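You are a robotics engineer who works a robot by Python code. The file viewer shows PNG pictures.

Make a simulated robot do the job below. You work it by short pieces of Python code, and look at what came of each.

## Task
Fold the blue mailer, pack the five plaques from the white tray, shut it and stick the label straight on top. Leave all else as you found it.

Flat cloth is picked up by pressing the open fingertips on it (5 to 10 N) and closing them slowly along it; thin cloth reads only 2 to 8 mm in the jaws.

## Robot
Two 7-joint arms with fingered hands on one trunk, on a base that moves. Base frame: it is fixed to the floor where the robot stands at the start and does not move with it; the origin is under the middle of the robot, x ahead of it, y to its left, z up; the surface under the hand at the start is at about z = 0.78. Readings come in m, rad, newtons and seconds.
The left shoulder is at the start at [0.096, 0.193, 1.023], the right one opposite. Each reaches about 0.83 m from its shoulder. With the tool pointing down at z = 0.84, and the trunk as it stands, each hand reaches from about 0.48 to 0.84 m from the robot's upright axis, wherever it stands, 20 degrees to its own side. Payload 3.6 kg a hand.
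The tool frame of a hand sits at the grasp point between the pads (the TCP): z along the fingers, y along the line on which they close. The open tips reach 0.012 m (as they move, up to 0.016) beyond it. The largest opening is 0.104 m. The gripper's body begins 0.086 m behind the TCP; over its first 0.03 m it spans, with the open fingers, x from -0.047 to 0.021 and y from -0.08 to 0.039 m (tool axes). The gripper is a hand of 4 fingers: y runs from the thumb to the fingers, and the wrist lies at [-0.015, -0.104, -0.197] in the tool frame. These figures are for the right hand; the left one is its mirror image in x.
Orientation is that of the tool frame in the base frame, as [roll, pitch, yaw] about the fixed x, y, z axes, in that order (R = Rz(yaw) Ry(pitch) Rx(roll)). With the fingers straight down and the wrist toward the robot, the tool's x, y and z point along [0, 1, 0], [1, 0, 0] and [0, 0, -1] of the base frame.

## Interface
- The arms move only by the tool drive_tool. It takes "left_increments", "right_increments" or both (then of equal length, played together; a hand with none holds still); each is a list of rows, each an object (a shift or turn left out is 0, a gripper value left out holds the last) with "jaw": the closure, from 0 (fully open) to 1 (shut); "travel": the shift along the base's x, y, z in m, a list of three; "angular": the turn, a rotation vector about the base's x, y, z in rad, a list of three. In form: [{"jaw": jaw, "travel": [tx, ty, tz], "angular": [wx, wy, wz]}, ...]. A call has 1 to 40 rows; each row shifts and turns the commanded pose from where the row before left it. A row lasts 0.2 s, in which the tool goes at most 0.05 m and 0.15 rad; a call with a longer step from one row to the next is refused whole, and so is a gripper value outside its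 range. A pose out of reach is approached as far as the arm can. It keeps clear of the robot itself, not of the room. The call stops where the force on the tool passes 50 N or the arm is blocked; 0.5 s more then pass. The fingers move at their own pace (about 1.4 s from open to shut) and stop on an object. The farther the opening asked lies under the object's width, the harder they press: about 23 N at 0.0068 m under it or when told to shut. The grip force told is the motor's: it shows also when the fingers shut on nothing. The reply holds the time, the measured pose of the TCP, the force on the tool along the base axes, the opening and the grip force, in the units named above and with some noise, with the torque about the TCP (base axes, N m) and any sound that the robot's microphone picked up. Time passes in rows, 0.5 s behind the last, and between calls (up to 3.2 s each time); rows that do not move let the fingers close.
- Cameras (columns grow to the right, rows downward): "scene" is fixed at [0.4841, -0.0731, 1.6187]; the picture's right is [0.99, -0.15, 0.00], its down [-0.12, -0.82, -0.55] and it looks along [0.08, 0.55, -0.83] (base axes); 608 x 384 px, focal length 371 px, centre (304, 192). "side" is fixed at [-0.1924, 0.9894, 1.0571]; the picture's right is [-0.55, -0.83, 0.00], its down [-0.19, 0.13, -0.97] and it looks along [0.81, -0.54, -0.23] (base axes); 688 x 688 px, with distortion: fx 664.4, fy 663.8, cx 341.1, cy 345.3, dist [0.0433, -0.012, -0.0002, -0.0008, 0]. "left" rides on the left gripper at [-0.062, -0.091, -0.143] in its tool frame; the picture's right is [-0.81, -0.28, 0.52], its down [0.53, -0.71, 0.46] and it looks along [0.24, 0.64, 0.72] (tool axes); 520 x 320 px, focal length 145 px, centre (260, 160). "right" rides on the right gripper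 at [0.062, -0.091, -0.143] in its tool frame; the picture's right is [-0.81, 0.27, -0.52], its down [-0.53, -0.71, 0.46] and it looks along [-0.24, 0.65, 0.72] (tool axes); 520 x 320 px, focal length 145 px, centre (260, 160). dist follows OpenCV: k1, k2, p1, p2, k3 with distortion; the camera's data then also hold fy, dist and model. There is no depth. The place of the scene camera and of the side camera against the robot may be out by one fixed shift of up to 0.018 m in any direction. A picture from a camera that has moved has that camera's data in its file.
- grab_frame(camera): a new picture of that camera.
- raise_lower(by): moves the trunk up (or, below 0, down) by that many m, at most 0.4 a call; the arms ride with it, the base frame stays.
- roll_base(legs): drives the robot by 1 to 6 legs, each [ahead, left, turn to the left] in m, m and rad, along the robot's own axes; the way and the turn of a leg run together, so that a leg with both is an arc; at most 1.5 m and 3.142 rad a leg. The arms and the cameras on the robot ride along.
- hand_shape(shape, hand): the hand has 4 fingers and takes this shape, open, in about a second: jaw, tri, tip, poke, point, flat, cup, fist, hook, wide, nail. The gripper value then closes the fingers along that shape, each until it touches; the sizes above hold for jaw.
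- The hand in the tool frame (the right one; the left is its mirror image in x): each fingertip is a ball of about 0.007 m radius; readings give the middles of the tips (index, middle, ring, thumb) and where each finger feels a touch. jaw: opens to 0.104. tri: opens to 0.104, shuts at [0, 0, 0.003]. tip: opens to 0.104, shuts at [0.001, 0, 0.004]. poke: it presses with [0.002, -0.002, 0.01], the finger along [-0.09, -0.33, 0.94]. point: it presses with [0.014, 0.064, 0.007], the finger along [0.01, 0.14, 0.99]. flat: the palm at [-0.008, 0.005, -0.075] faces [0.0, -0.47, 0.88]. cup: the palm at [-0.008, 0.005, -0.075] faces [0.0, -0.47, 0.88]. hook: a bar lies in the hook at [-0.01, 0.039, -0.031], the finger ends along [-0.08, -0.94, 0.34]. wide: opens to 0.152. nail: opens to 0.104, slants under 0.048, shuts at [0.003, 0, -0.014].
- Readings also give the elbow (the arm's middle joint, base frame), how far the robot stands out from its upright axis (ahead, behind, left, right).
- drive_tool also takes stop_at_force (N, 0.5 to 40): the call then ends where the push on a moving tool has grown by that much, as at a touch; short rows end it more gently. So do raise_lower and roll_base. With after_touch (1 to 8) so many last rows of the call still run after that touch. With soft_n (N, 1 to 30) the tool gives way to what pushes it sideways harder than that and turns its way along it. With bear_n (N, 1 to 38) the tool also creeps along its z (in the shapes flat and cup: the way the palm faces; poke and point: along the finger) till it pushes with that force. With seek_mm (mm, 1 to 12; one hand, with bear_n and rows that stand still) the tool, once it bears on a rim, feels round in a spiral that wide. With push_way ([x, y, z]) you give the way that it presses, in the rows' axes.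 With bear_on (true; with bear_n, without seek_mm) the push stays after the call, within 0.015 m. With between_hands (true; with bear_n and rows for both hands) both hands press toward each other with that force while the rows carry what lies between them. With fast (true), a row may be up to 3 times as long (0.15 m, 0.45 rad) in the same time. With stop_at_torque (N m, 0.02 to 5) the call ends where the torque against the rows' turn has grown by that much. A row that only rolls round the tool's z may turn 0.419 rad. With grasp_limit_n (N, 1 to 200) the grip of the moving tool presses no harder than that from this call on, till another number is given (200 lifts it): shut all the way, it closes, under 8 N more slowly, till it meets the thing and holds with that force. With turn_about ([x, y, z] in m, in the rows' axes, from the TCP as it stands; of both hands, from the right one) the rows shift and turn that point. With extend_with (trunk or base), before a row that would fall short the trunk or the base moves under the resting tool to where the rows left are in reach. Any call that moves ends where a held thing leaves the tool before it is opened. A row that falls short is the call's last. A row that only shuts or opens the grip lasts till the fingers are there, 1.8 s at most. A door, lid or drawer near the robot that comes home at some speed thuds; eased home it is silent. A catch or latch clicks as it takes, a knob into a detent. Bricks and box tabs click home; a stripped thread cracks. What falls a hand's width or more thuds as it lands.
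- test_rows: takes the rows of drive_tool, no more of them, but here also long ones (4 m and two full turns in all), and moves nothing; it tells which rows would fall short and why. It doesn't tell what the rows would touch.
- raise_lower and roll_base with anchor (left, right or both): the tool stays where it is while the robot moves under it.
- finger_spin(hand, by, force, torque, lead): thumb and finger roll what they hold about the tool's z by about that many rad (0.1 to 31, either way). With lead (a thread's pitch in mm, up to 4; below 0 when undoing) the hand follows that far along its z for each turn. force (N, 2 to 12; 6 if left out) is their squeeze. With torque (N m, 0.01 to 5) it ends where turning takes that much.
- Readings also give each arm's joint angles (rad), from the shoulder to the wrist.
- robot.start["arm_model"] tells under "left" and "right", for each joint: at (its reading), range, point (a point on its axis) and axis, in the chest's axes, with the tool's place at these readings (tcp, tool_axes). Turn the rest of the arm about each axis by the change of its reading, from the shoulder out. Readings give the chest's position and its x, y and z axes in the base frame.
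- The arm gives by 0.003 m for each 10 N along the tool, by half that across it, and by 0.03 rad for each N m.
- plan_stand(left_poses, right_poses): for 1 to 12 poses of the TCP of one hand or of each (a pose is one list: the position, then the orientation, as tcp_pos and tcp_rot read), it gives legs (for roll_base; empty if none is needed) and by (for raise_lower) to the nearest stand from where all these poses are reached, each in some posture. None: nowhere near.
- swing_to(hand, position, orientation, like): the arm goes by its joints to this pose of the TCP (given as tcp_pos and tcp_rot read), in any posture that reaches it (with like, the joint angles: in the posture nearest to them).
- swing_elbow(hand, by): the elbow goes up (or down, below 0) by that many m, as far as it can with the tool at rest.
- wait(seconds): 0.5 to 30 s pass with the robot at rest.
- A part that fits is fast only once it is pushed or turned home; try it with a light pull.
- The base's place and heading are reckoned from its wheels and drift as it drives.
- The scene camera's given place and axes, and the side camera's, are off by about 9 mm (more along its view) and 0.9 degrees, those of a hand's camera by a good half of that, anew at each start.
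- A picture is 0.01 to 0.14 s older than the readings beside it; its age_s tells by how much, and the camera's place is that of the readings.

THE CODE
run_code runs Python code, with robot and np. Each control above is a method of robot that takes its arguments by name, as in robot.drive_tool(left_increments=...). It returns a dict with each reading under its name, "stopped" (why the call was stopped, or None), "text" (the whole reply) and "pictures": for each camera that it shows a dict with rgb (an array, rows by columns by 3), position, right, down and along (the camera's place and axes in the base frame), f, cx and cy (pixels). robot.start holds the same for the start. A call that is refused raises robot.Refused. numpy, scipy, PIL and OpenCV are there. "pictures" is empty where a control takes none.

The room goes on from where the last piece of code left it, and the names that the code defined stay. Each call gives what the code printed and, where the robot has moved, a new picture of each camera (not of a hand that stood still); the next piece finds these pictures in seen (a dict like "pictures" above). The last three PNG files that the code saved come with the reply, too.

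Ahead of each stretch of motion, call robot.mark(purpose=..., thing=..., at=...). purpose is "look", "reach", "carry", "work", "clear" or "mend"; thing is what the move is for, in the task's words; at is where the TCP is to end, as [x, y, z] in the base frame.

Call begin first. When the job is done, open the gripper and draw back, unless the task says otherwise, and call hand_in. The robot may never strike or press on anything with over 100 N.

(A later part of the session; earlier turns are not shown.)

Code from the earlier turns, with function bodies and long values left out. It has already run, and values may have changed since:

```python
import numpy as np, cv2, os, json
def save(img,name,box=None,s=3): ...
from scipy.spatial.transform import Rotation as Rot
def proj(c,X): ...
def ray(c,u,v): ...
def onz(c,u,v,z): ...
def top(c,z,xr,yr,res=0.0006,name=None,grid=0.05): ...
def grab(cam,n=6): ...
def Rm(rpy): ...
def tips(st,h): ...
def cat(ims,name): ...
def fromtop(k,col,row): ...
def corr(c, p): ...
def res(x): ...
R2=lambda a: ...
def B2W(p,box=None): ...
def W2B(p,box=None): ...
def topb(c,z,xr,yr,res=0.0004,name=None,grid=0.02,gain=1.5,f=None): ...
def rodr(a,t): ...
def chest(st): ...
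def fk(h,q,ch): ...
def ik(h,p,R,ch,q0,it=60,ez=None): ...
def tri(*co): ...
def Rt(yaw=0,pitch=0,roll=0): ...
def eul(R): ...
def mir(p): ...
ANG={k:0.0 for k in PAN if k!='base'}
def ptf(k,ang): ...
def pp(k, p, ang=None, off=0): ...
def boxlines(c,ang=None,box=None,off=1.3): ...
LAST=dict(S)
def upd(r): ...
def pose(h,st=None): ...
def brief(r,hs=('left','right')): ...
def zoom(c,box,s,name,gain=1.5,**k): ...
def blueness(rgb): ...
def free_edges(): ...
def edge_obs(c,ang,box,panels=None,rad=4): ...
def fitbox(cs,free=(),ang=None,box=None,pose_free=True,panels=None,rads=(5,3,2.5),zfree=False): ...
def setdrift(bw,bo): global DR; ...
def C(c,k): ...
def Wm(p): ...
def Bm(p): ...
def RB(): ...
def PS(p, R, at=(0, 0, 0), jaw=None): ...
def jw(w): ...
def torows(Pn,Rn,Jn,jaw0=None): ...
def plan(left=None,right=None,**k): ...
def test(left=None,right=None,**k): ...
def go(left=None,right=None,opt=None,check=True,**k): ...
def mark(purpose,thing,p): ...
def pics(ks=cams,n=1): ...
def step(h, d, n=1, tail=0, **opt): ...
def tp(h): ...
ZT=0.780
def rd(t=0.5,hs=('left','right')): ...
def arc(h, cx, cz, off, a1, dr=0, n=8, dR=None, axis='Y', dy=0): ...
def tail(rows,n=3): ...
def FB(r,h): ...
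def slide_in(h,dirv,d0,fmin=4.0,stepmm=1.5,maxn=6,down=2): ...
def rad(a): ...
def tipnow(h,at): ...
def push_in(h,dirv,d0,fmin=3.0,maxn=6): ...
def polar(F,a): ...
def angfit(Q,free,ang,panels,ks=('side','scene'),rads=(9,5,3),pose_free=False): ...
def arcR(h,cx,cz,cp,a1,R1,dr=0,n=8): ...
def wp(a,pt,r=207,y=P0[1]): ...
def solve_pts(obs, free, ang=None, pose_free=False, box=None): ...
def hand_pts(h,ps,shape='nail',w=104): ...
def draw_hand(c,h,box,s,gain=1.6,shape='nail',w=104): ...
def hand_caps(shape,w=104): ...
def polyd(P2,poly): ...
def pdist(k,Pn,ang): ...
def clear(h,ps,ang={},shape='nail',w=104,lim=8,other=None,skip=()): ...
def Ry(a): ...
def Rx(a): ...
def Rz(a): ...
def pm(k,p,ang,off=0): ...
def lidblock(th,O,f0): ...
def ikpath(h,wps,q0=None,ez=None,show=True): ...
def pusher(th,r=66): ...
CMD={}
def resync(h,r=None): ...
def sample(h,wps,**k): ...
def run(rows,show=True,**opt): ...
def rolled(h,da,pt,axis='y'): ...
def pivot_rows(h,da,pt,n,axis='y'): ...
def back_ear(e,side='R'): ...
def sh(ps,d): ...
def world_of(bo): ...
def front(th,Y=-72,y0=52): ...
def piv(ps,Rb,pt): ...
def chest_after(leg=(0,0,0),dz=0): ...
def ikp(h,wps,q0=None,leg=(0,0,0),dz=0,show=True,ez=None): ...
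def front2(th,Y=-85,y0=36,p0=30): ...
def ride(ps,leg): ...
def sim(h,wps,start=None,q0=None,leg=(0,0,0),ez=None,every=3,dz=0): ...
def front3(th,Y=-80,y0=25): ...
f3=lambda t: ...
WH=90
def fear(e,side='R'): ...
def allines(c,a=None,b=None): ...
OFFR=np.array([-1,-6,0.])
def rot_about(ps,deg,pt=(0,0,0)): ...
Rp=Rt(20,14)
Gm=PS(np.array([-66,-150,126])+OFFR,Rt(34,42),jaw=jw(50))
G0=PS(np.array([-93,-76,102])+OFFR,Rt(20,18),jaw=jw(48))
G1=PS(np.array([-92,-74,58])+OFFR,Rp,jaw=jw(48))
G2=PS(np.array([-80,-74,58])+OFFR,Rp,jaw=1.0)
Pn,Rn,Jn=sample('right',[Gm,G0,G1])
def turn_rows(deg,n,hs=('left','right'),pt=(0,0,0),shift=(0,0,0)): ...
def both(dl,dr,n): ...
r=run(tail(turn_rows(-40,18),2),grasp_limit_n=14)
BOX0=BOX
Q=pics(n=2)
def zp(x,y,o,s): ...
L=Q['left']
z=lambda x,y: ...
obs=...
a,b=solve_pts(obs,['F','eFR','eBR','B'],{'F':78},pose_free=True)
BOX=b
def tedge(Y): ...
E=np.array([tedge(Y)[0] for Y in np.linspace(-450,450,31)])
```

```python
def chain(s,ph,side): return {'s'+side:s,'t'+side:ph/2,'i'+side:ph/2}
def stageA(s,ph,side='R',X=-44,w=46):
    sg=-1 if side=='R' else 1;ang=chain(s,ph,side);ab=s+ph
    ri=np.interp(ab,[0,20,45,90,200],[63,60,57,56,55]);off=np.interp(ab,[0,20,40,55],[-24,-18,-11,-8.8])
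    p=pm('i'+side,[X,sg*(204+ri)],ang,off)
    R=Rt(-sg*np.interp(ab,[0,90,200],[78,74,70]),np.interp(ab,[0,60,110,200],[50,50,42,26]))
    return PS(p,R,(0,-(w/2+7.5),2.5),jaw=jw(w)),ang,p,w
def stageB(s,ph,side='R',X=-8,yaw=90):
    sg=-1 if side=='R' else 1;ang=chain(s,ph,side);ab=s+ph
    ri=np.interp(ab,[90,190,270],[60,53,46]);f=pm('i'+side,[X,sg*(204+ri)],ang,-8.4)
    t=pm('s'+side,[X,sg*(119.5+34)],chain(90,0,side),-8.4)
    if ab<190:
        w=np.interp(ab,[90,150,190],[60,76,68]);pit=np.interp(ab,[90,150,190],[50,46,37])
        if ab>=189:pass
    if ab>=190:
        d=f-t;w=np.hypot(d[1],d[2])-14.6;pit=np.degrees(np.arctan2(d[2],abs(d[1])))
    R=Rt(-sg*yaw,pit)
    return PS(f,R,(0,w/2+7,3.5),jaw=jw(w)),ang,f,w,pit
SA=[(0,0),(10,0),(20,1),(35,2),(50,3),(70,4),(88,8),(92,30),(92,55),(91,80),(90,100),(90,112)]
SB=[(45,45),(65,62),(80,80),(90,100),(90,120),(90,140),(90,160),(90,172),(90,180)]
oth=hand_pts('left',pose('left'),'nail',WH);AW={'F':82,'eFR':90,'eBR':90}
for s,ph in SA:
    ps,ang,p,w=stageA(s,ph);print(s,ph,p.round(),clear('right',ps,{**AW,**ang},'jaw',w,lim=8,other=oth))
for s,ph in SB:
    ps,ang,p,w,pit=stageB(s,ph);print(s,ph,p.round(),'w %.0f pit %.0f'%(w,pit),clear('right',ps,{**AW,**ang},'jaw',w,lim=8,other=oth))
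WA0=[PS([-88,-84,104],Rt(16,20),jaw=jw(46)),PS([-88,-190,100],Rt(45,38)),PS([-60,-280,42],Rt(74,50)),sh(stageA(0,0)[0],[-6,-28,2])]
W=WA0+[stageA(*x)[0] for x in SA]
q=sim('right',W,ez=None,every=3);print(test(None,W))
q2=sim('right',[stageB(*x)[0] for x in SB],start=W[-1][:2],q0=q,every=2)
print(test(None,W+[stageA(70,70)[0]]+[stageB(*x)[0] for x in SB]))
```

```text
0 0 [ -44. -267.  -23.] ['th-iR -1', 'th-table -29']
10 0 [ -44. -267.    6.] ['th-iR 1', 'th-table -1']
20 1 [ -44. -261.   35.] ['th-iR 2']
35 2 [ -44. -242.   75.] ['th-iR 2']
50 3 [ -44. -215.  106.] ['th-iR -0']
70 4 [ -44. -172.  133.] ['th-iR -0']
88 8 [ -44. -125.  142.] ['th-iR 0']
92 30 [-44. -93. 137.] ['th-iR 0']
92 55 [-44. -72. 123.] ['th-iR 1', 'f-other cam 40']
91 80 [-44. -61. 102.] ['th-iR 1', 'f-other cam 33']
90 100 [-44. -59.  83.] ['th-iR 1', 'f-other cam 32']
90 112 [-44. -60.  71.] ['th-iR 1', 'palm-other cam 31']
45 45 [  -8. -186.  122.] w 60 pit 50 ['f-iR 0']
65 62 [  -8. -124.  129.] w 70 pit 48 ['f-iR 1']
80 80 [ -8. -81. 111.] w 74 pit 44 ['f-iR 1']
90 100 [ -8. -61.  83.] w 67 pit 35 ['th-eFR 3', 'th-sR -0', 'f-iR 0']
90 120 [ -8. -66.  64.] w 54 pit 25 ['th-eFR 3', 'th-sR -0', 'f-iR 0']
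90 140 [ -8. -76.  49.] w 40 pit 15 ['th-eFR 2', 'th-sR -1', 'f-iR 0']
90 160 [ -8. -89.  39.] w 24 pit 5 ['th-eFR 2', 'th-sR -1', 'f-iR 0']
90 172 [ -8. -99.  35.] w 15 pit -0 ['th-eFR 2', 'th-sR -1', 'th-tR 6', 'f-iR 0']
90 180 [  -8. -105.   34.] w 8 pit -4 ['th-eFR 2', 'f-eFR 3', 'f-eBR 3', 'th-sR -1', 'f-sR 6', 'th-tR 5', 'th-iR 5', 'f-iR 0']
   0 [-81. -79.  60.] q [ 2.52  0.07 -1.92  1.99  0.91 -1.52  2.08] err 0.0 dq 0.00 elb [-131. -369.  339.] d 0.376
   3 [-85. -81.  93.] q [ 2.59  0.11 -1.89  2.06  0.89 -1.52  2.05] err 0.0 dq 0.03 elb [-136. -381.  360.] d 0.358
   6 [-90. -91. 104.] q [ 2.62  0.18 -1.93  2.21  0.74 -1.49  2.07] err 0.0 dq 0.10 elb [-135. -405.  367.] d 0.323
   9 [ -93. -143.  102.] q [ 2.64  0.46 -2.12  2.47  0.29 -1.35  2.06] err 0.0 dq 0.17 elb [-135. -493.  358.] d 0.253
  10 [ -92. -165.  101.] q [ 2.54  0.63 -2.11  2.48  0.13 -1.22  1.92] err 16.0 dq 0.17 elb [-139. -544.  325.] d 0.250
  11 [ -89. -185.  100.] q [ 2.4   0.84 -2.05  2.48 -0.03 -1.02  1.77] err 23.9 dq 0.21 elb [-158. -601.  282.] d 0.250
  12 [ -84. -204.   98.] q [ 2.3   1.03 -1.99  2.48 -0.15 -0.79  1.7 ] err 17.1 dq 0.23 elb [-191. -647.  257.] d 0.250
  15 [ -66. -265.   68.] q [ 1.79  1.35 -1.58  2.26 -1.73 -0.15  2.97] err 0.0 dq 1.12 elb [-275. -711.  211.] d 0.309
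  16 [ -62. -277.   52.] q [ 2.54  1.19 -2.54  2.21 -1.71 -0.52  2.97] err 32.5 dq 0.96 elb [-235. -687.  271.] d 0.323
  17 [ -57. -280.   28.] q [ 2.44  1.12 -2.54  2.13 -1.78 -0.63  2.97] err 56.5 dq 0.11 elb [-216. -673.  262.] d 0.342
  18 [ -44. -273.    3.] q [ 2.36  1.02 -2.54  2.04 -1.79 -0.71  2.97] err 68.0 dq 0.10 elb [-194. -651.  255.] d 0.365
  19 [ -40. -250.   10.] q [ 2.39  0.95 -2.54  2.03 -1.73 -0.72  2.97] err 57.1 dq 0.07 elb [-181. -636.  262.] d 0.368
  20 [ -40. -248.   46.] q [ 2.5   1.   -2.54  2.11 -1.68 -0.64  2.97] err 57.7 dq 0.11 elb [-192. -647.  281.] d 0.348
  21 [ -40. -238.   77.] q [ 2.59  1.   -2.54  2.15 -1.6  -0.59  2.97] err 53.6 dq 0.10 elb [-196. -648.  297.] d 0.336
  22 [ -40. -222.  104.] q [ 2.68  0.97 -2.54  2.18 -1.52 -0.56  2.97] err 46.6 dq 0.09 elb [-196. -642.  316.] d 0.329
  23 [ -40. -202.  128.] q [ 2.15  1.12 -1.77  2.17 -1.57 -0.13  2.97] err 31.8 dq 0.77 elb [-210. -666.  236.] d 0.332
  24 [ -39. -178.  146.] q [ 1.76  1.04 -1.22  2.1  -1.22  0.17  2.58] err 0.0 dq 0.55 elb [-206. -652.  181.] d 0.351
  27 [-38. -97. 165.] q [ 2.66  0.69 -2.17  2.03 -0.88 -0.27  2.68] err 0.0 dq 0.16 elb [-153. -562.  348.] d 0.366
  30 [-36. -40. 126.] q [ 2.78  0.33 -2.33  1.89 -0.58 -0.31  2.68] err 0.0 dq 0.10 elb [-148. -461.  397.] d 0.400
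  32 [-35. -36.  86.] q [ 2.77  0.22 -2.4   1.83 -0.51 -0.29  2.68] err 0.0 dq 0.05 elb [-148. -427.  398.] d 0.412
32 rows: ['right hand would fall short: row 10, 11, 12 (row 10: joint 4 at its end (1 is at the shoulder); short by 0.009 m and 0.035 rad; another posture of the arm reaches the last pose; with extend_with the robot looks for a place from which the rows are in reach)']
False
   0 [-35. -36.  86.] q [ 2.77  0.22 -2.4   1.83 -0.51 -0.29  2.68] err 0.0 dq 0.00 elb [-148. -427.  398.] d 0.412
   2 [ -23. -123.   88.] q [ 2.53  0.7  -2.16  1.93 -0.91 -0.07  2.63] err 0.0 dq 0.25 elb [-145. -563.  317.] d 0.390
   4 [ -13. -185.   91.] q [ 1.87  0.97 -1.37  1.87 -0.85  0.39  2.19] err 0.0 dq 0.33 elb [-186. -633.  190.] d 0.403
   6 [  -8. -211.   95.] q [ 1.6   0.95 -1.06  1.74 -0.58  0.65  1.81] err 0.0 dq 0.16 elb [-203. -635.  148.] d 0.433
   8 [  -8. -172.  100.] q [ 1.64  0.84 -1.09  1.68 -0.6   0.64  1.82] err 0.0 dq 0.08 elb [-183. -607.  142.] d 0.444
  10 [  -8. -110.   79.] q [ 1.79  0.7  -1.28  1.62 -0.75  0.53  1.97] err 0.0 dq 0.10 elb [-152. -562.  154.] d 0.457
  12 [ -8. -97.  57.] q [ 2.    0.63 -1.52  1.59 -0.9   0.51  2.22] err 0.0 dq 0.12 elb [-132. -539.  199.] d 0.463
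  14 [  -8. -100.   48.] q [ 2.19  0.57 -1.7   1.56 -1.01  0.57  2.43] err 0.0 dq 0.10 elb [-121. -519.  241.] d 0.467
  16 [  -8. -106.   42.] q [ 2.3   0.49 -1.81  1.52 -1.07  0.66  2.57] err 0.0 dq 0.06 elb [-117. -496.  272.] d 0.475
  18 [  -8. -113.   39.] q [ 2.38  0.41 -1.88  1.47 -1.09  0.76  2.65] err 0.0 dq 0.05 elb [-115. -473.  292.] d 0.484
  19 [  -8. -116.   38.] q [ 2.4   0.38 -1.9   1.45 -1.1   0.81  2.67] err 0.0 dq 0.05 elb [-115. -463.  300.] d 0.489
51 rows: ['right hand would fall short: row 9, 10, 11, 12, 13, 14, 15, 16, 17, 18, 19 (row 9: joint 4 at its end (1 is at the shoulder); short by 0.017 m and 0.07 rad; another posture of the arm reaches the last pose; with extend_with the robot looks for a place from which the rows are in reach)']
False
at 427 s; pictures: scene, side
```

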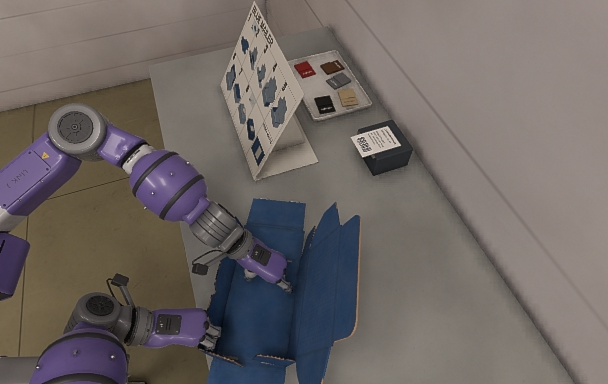

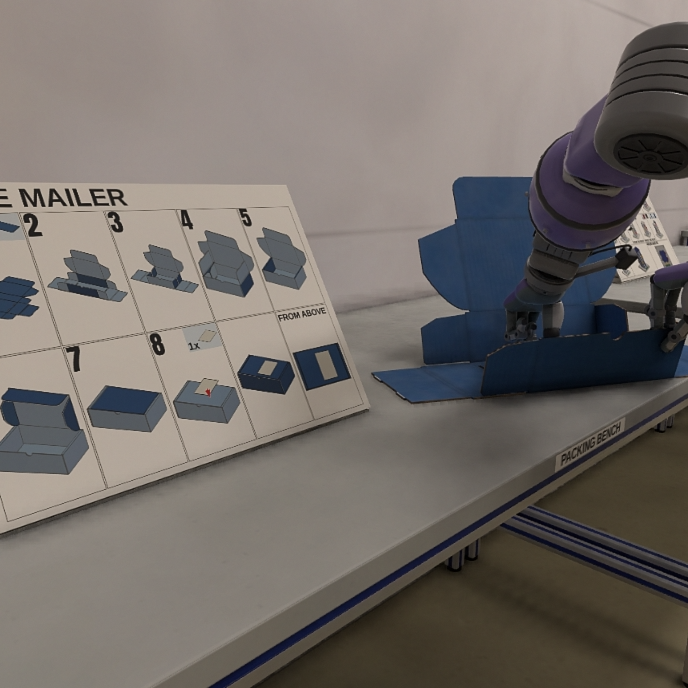

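```python
def stageA(s,ph,side='R',X=-44,w=46):
    sg=-1 if side=='R' else 1;ang=chain(s,ph,side);ab=s+ph
    ri=np.interp(ab,[0,20,45,90,200],[63,60,57,56,55]);off=np.interp(ab,[0,20,40,55],[-24,-18,-11,-8.8])
    p=pm('i'+side,[X,sg*(204+ri)],ang,off)
    R=Rt(-sg*np.interp(ab,[0,90,200],[90,90,88]),np.interp(ab,[0,60,110,200],[50,50,44,32]))
    return PS(p,R,(0,-(w/2+7.5),2.5),jaw=jw(w)),ang,p,w
TM=np.array([-11,30,4.])
HOV=PS([40,-113,102],Rt(88,45),TM,jaw=jw(46))
g=pose('right')
T1=[sh((g[0],g[1],jw(30)),[6,0,6]),PS([-72,-88,104],Rt(22,22),jaw=jw(40)),PS([-20,-118,108],Rt(58,38),jaw=jw(46)),HOV]
T2=[PS([38,-113,88],Rt(88,45),TM),PS([19,-113,77],Rt(88,45),TM),PS([14,-135,98],Rt(88,46),TM),PS([-25,-240,62],Rt(90,49)),sh(stageA(0,0)[0],[0,-30,2])]
Pn,Rn,Jn=sample('right',T1+T2)
for i in range(len(Pn)):print(i,Bm(Pn[i]).round(),clear('right',(Pn[i],Rn[i].as_matrix()),{},'jaw',104*(1-Jn[i]),lim=8,other=oth))
print(test(None,T1));print(test(None,T1+T2))
W=T1+T2+[stageA(*x)[0] for x in SA]
q=sim('right',W,ez=1.0,every=3);print(test(None,W))
```

```text
0 [-81. -79.  60.] ['th-F -9', 'f-F 5', 'f-eFR 6']
1 [-79. -79.  60.] ['th-F -7', 'f-eFR 8']
2 [-77. -79.  62.] ['th-F -5']
3 [-75. -79.  65.] ['th-F -2']
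4 [-74. -81.  73.] ['th-F -2']
5 [-74. -83.  90.] ['th-F -4']
6 [-72. -87. 103.] ['th-F 6']
7 [-70. -91. 105.] ['th-F 7']
8 [-65. -95. 106.] ['th-F 7']
9 [ -58. -100.  107.] ['th-eFR 7']
10 [ -50. -104.  107.] ['th-eFR 4']
11 [ -40. -109.  108.] ['th-eFR 1']
12 [ -30. -113.  108.] ['th-eFR 1']
13 [ -21. -118.  108.] ['th-eFR 5']
14 [ -11. -122.  107.] []
15 [   2. -127.  105.] []
16 [  14. -131.  101.] []
17 [  23. -135.   95.] []
18 [  28. -137.   86.] []
19 [  21. -136.   64.] ['f-eBR -7']
20 [   4. -146.   70.] ['f-eBR 8']
21 [  -2. -172.   79.] []
22 [ -10. -200.   74.] []
23 [ -20. -226.   67.] []
24 [ -27. -245.   59.] []
25 [ -34. -260.   44.] []
26 [ -39. -271.   25.] ['th-iR 0', 'th-table -7']
27 [ -44. -279.    4.] ['th-table -27']
19 rows: ['every row is in reach']
True
27 rows: ['every row is in reach']
True
   0 [-81. -79.  60.] q [ 2.49  0.08 -1.89  1.99  0.88 -1.55  2.05] err 0.0 dq 0.04 elb [-128. -372.  329.] d 0.376
   3 [-75. -79.  65.] q [ 2.38  0.12 -1.79  1.98  0.82 -1.64  1.95] err 0.0 dq 0.04 elb [-119. -382.  299.] d 0.379
   6 [-73. -86. 101.] q [ 2.27  0.26 -1.63  2.12  0.61 -1.66  1.72] err 0.0 dq 0.09 elb [-111. -423.  269.] d 0.344
   9 [-62. -98. 106.] q [ 2.17  0.47 -1.6   2.24  0.4  -1.4   1.52] err 0.0 dq 0.12 elb [-115. -489.  239.] d 0.314
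  12 [ -36. -111.  108.] q [ 2.09  0.7  -1.58  2.22  0.29 -0.91  1.33] err 0.0 dq 0.19 elb [-136. -559.  220.] d 0.321
  15 [  -7. -124.  107.] q [ 2.08  0.83 -1.61  2.02  0.4  -0.3   1.09] err 0.0 dq 0.22 elb [-155. -596.  220.] d 0.370
  18 [  26. -136.   92.] q [ 2.11  0.78 -1.72  1.62  0.02  0.38  1.41] err 0.0 dq 0.21 elb [-146. -580.  224.] d 0.457
  21 [   1. -164.   79.] q [ 2.1   0.85 -1.77  1.65  0.15  0.52  1.23] err 0.0 dq 0.11 elb [-158. -602.  220.] d 0.450
  24 [ -32. -255.   47.] q [ 2.08  1.08 -1.91  1.72  0.27  0.75  1.  ] err 0.0 dq 0.11 elb [-203. -658.  220.] d 0.436
  27 [ -44. -249.   17.] q [ 2.11  1.03 -2.07  1.71  0.44  0.77  0.78] err 0.0 dq 0.06 elb [-193. -648.  220.] d 0.438
  30 [ -44. -220.  107.] q [ 2.04  1.09 -1.68  1.86  0.09  0.58  1.25] err 0.0 dq 0.14 elb [-204. -659.  220.] d 0.406
  33 [ -44. -150.  158.] q [ 2.05  0.92 -1.5   1.87 -0.27  0.41  1.72] err 0.0 dq 0.17 elb [-170. -620.  220.] d 0.403
  36 [-44. -73. 160.] q [ 2.07  0.68 -1.45  1.78 -0.86  0.35  2.32] err 0.0 dq 0.21 elb [-134. -554.  220.] d 0.422
  39 [-43. -35. 109.] q [ 2.09  0.54 -1.54  1.69 -1.19  0.36  2.63] err 0.0 dq 0.06 elb [-120. -509.  220.] d 0.442
  40 [-43. -36.  89.] q [ 2.1   0.52 -1.59  1.68 -1.21  0.35  2.65] err 0.0 dq 0.04 elb [-119. -505.  220.] d 0.444
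40 rows: ['every row is in reach']
True
at 427 s; pictures: scene, side
```

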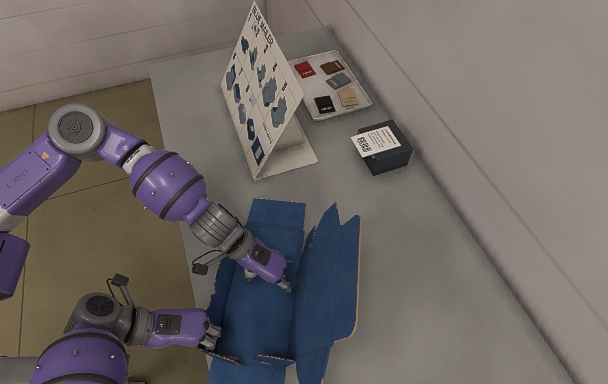

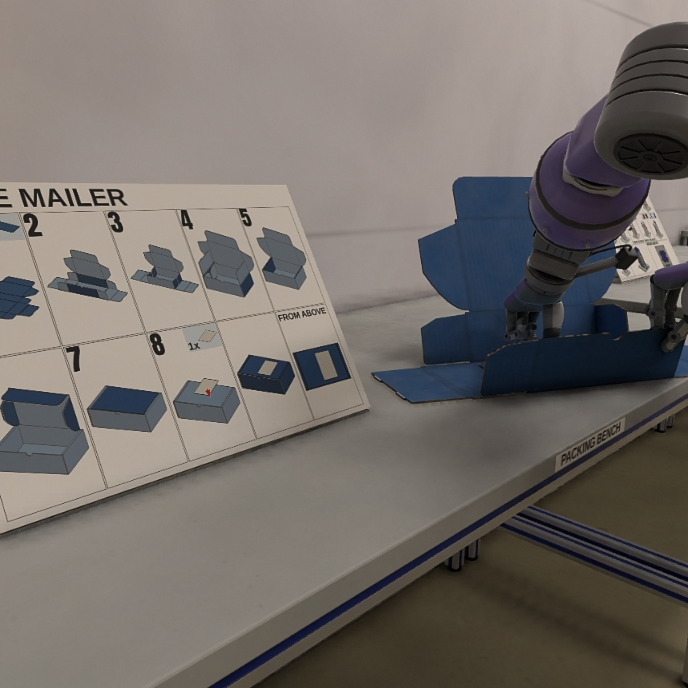

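```python
mark('work','hold the mailer blank down',pose('left'))
r=step('left',[0,0,0],3,bear_n=17,bear_on=True,push_way=[0,0,-1],show=False)
g=(CMD['right'][0],CMD['right'][1],None)
mark('work','set the front wall upright',sh(g,[10,0,0]))
r=step('right',[10,0,0],3,show=False)
T1=[sh((g[0],g[1],jw(44)),[4,0,8]),sh((g[0],g[1],jw(44)),[4,-2,48]),PS([-66,-92,118],Rt(24,23),jaw=jw(46)),PS([-18,-120,120],Rt(58,38),jaw=jw(46)),HOV]
Pn,Rn,Jn=sample('right',T1)
print([clear('right',(Pn[i],Rn[i].as_matrix()),{'F':83},'jaw',104*(1-Jn[i]),lim=6,other=oth) for i in range(len(Pn))])
mark('reach','right back ear',HOV)
r=go(None,T1,opt=dict(grasp_limit_n=200));print(tp('right'),r['right_joint angles'])
Q=pics(n=2);T=tips(LAST,'right')
a={**ANG,'F':82}
zoom(Q['left'],(220,0,520,300),3.2,'a.png',1.5,lines=allines(Q['left'],a),pts=proj(Q['left'],T))
zoom(Q['scene'],(190,290,330,384),7,'c.png',1.4,lines=allines(Q['scene'],a),pts=proj(Q['scene'],T))
zoom(Q['right'],(100,100,400,320),3.4,'b.png',1.5,lines=allines(Q['right'],a))
```

```text
!! left off its command by [-0.4  0.3  4.4]
[['th-F -8'], ['th-F -9'], ['th-F -3'], ['th-F 3'], [], [], [], [], [], [], [], [], [], [], [], [], [], [], [], [], [], [], []]
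22 rows: ['every row is in reach']
t 435.1 stopped: None
   left [18.9 47.5 12.9] F [-2.3  1.5 15.9] w 0.0906 ff 3.6 elb [-324.  185.  329.] touch [0, 3] bear
   right [  30.8 -136.3   82.6] F [-0.1 -0.1  0.7] w 0.0453 ff 0.1 elb [-145. -571.  196.] touch [] 
[[  26.  -112.   101. ]
 [  42.8 -112.   101.6]
 [  59.6 -115.5  103.2]
 [  30.7 -156.2   58.3]] [1.998, 0.738, -1.58, 1.489, -0.15, 0.553, 1.492]
at 435 s; pictures: scene, right, left, side, a.png, c.png, b.png
```

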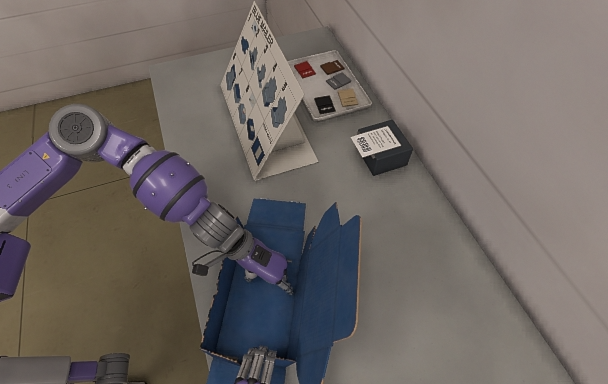

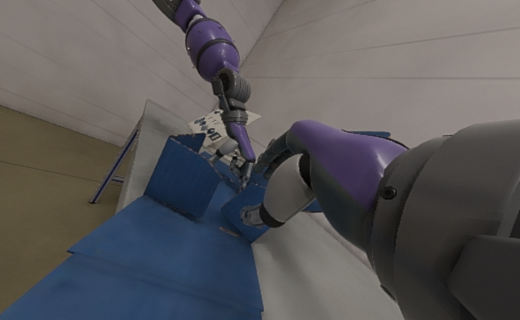

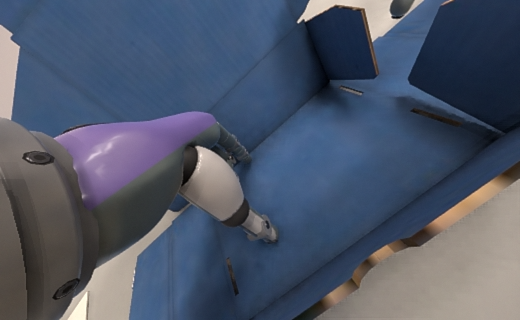

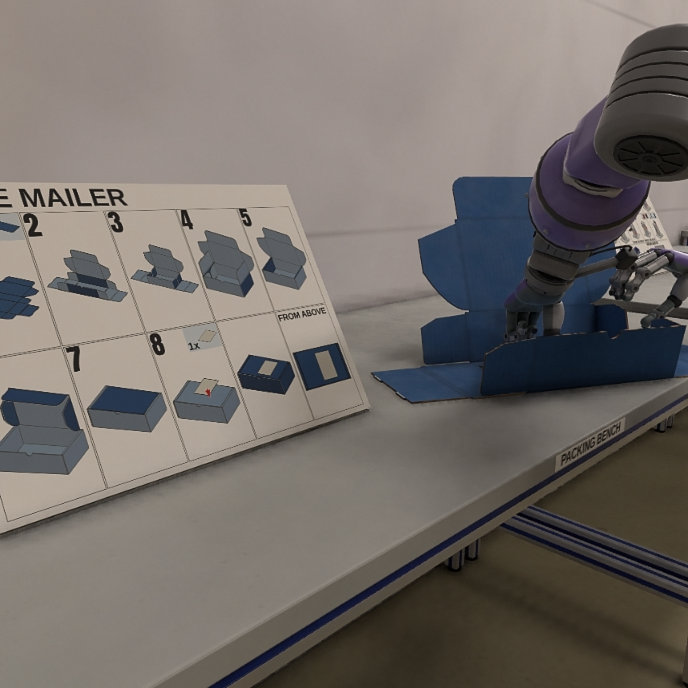

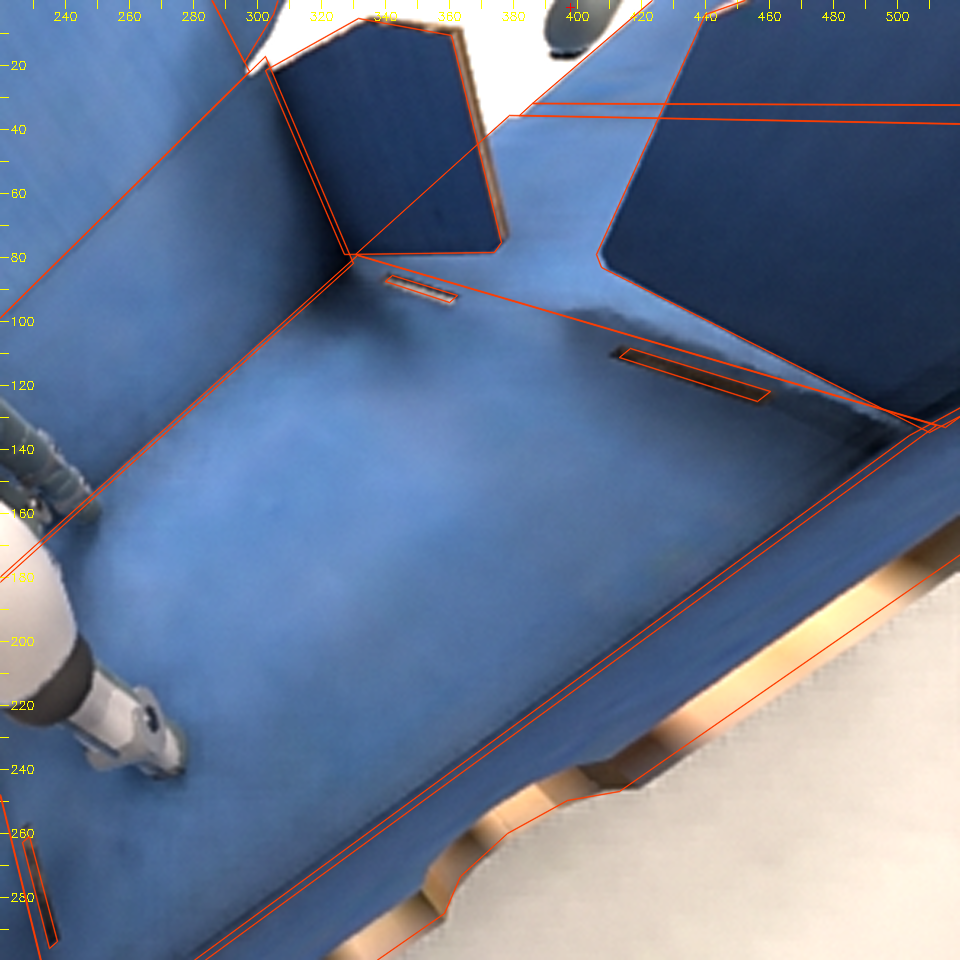

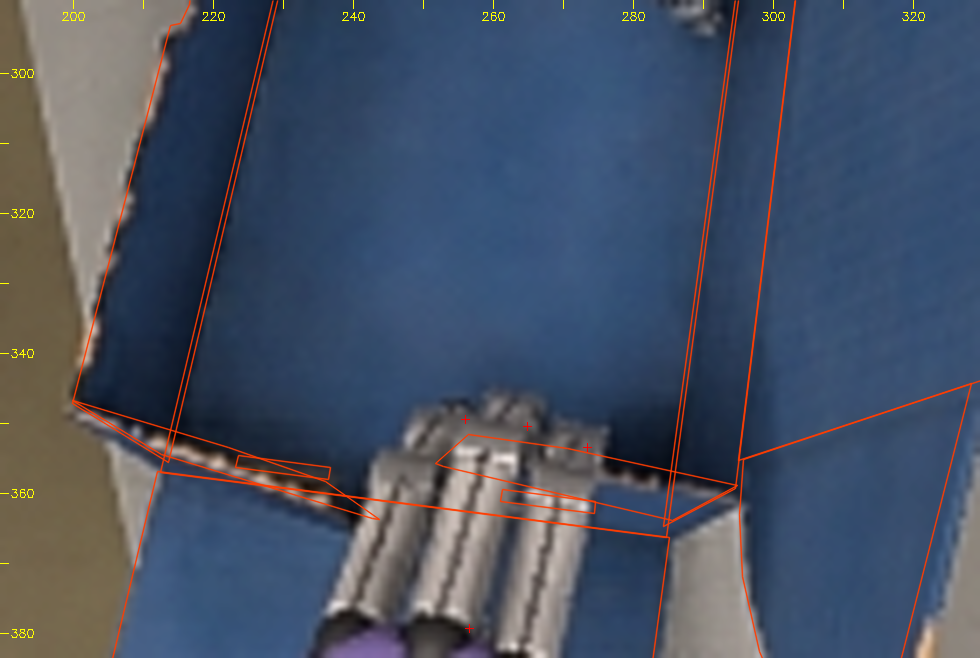

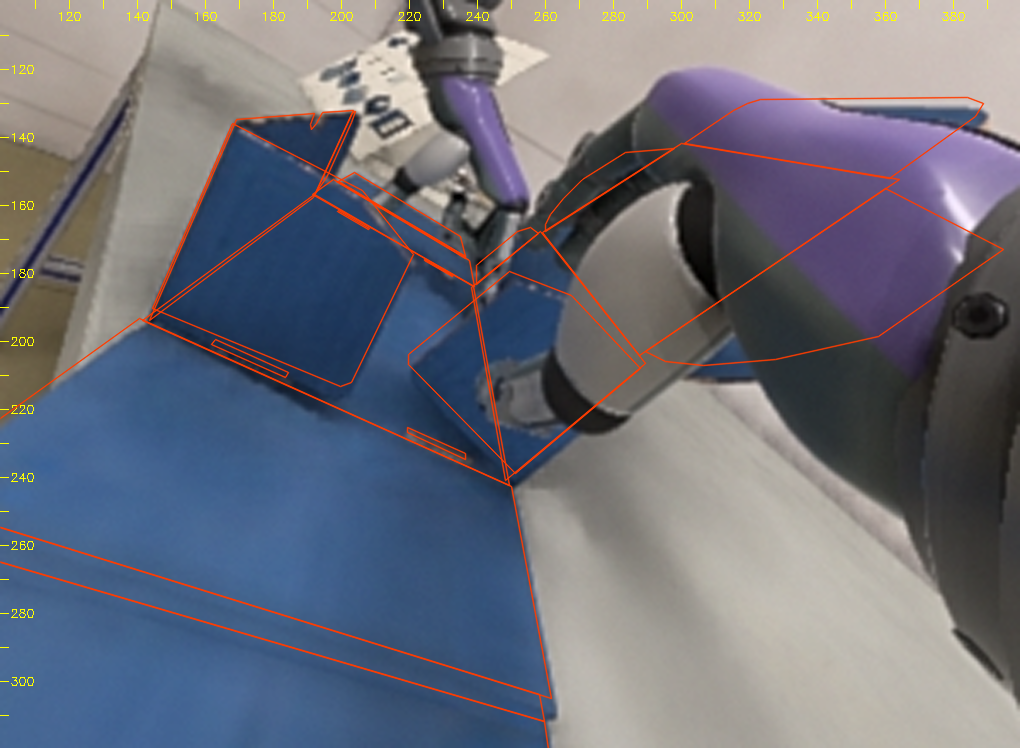

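```python
ANG['F']=83
S1=[PS([39,-116,88],Rt(88,45),TM),PS([21,-116,77],Rt(88,45),TM)]
mark('work','bring the back wall upright by its ear',S1[-1])
r=run(plan(None,S1,v=0.008),stop_at_force=7);print(tp('right'),r.get('right_touch'))
Q=pics(('left','side'))
a={**ANG,'B':87}
zoom(Q['left'],(220,0,520,200),3.2,'a.png',1.5,lines=allines(Q['left'],a))
zoom(Q['side'],(370,160,688,480),3,'b.png',1.5,lines=allines(Q['side'],a))
```

```text
t 437.1 stopped: None
   left [19.  47.5 12.7] F [-1.4  1.5 18.3] w 0.0903 ff 4.0 elb [-322.  187.  325.] touch [0, 3] bear
   right [  10.5 -139.8   60.2] F [-0.3 -1.   3.9] w 0.0453 ff 0.0 elb [-153. -580.  185.] touch [1, 2] 
[[   5.6 -115.6   78.7]
 [  23.2 -116.4   78.6]
 [  39.  -119.2   82.3]
 [  10.6 -159.6   35.8]] [None, [-0.016, 0.0276, 0.0106], [-0.0316, 0.0304, 0.0086], None]
at 437 s; pictures: scene, right, side, a.png, b.png
```

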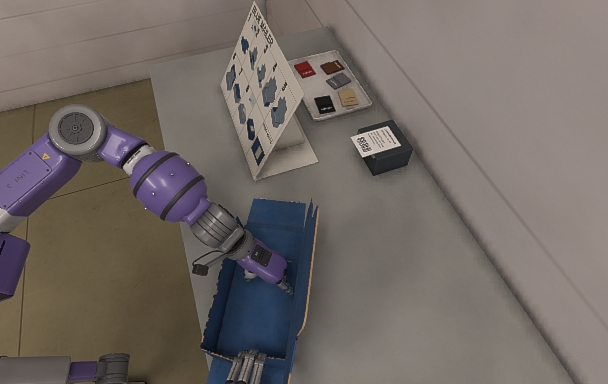

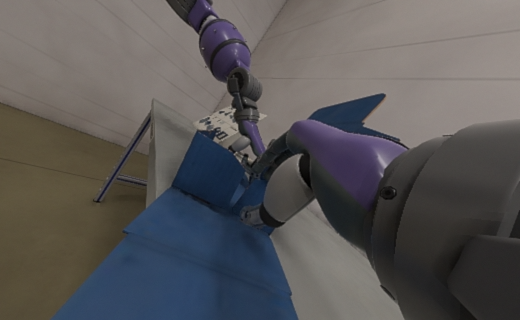

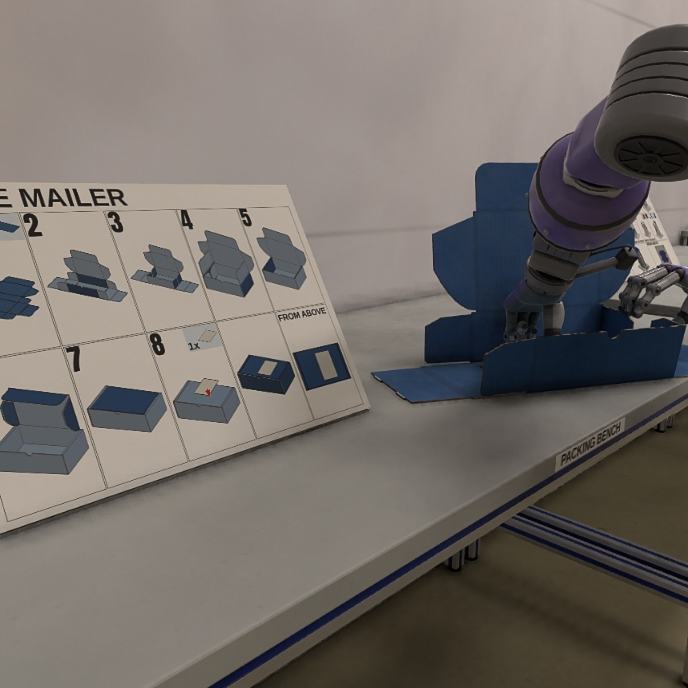

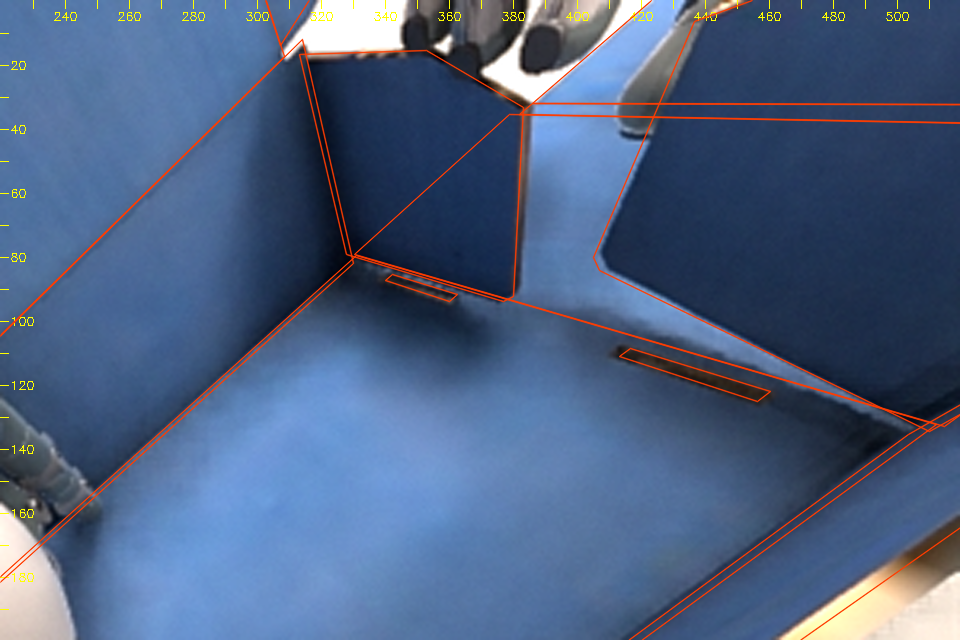

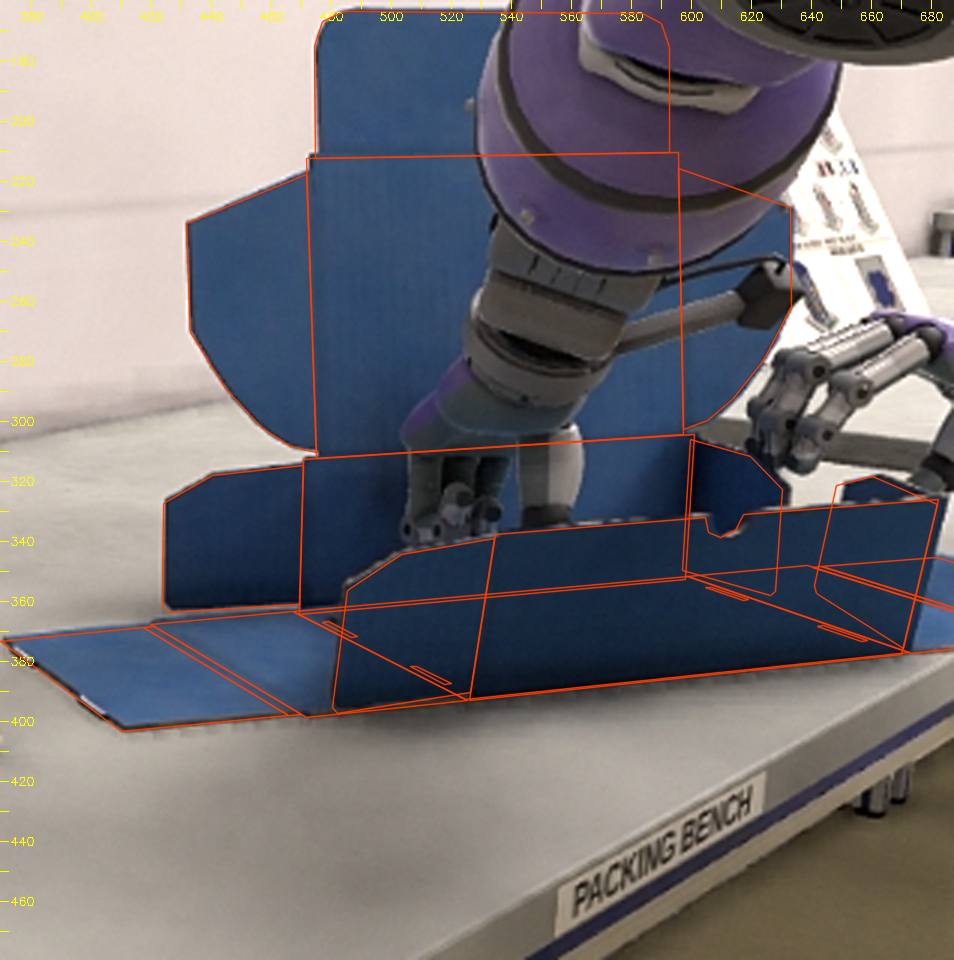

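```python
r=run(plan(None,[PS([33,-116,87],Rt(88,45),TM),PS([35,-119,98],Rt(88,45),TM)],v=0.005),show=False)
PRE=sh(stageA(0,0)[0],[0,-34,2])
TT=(0,-30.5,2.5)
W=[PS([15,-215,62],Rt(89,47),TT),PS([-30,-295,25],Rt(90,50),TT),PRE]
Pn,Rn,Jn=sample('right',W)
print([clear('right',(Pn[i],Rn[i].as_matrix()),{'B':78},'jaw',46,lim=8,other=oth) for i in range(len(Pn))])
mark('reach','right side wall of the mailer',stageA(0,0)[0])
r=go(None,W);print(tp('right'),r['right_joint angles'])
Q=pics(n=2);T=tips(LAST,'right')
a2,b2=fitbox([Q['side'],Q['scene']],free=['B','lid','F'],ang={'B':78},panels=['base','sL','iL','tL','sR','B','lid','wL','wR','tuck','eBL','F','eFL'],rads=(8,5,3),pose_free=False);ANG.update(a2)
zoom(Q['left'],(220,0,520,200),3.2,'a.png',1.5,lines=allines(Q['left']),pts=proj(Q['left'],T))
zoom(Q['right'],(100,100,400,320),3.4,'b.png',1.5,lines=allines(Q['right'])+[proj(Q['right'],E)])
```

```text
[[], [], [], [], [], [], ['th-table -2'], ['th-table -27']]
7 rows: ['every row is in reach']
t 440.9 stopped: None
   left [19.4 45.7 15.4] F [ 2.2 -0.1 17.9] w 0.0912 ff 8.5 elb [-323.  185.  326.] touch [0, 3] bear
   right [ -41.3 -283.2    5.3] F [-0.8  0.1 -0.9] w 0.0448 ff 0.0 elb [-229. -672.  170.] touch [] 
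[[ -47.  -260.6   25.6]
 [ -30.9 -260.8   25.6]
 [ -13.5 -263.3   29. ]
 [ -40.5 -301.   -20.6]] [1.665, 1.131, -1.491, 1.67, 0.017, 0.817, 1.087]
fit n [116, 156] rms 1.00 dxy,yaw,z [ 0.   -0.   -0.02  0.  ] {'B': np.float64(77.0), 'lid': np.float64(-5.7), 'F': np.float64(84.4)}
at 441 s; pictures: scene, right, side, a.png, b.png
```

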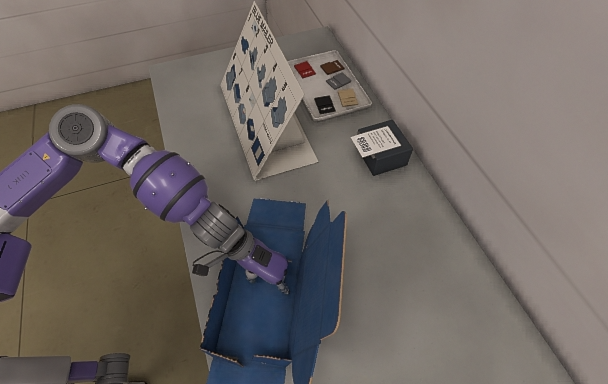

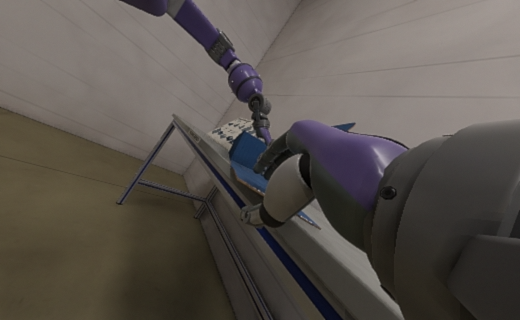

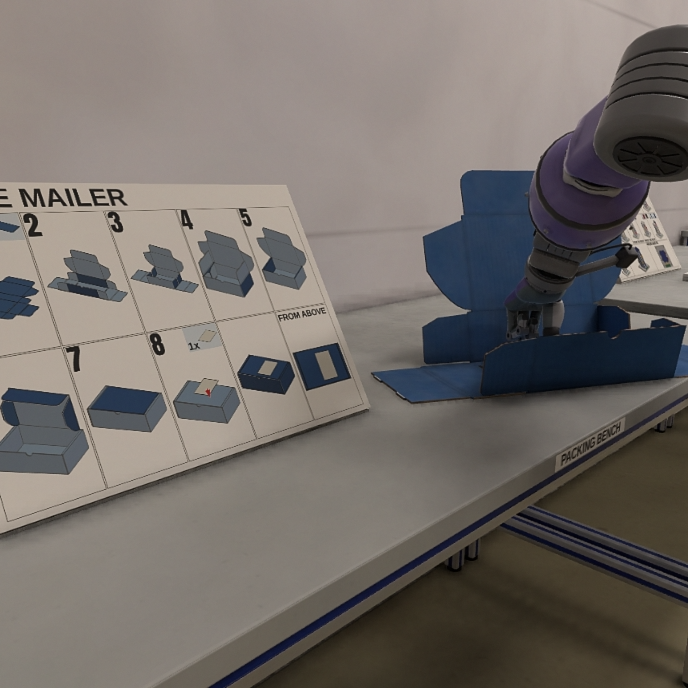

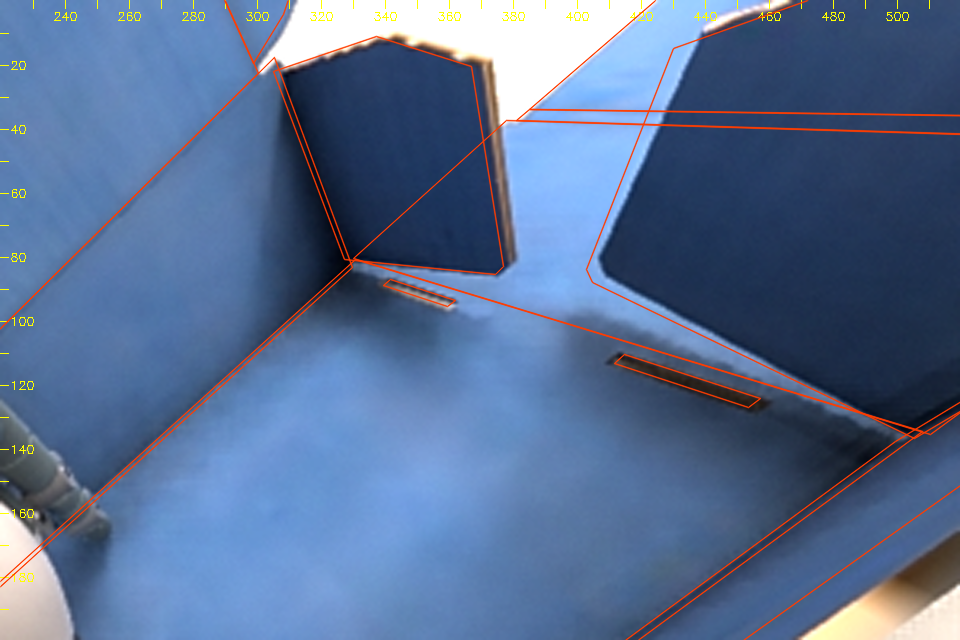

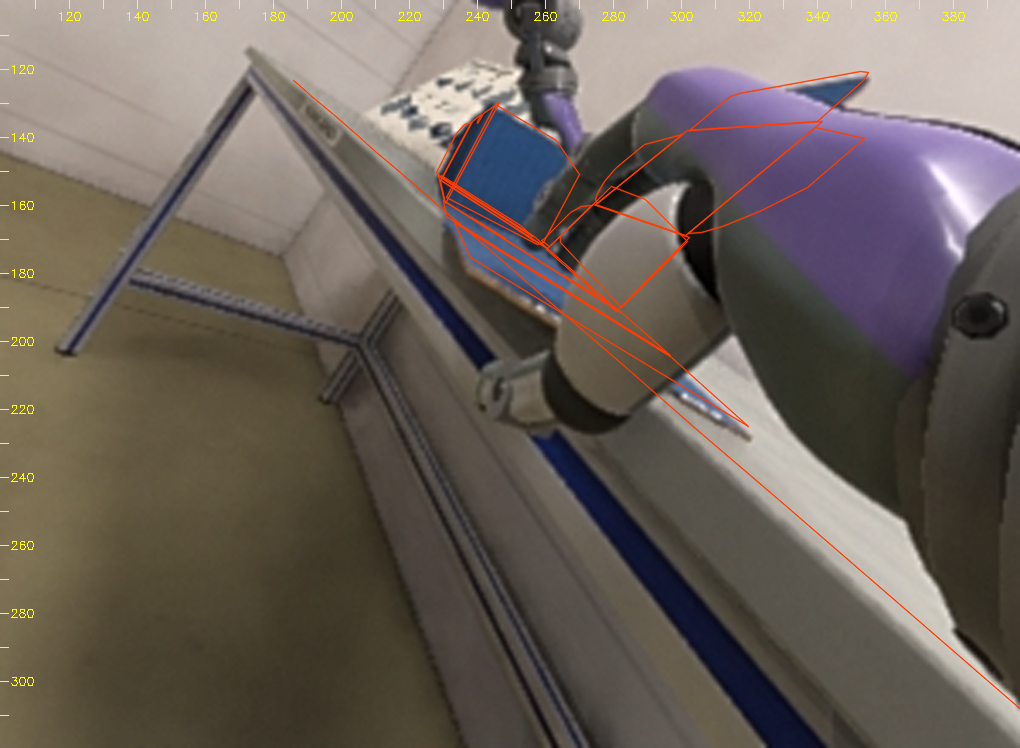

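```python
ANG.update(eBR=89,F=83)
mark('work','raise the right side wall',stageA(88,8)[0])
W=[stageA(*x)[0] for x in SA[:7]]
r=run(tail(plan(None,W,v=0.016),2),stop_at_force=10);print(tp('right'),r.get('right_touch'))
Q=pics();T=tips(LAST,'right')
a={**ANG,**chain(88,8,'R')}
zoom(Q['left'],(220,0,520,200),3.2,'a.png',1.5,lines=allines(Q['left'],a),pts=proj(Q['left'],T))
zoom(Q['right'],(100,60,400,320),3.4,'b.png',1.5,lines=allines(Q['right'],a))
zoom(Q['side'],(540,200,688,400),5,'c.png',1.5,lines=allines(Q['side'],a))
```

```text
t 452.5 stopped: None
   left [19.9 45.3 14.7] F [ 1.9 -0.8 16.7] w 0.0924 ff 8.5 elb [-326.  182.  324.] touch [0, 3] bear
   right [ -41.4 -105.5  165.9] F [ 0.3 -0.1 -0.7] w 0.0454 ff 0.1 elb [-145. -581.  249.] touch [3] 
[[ -46.9  -81.6  184.7]
 [ -30.8  -81.8  184.5]
 [ -13.4  -84.1  188. ]
 [ -40.8 -125.1  141.3]] [None, None, None, [0.0005, -0.0275, 0.0078]]
at 453 s; pictures: scene, right, side, a.png, b.png, c.png
```

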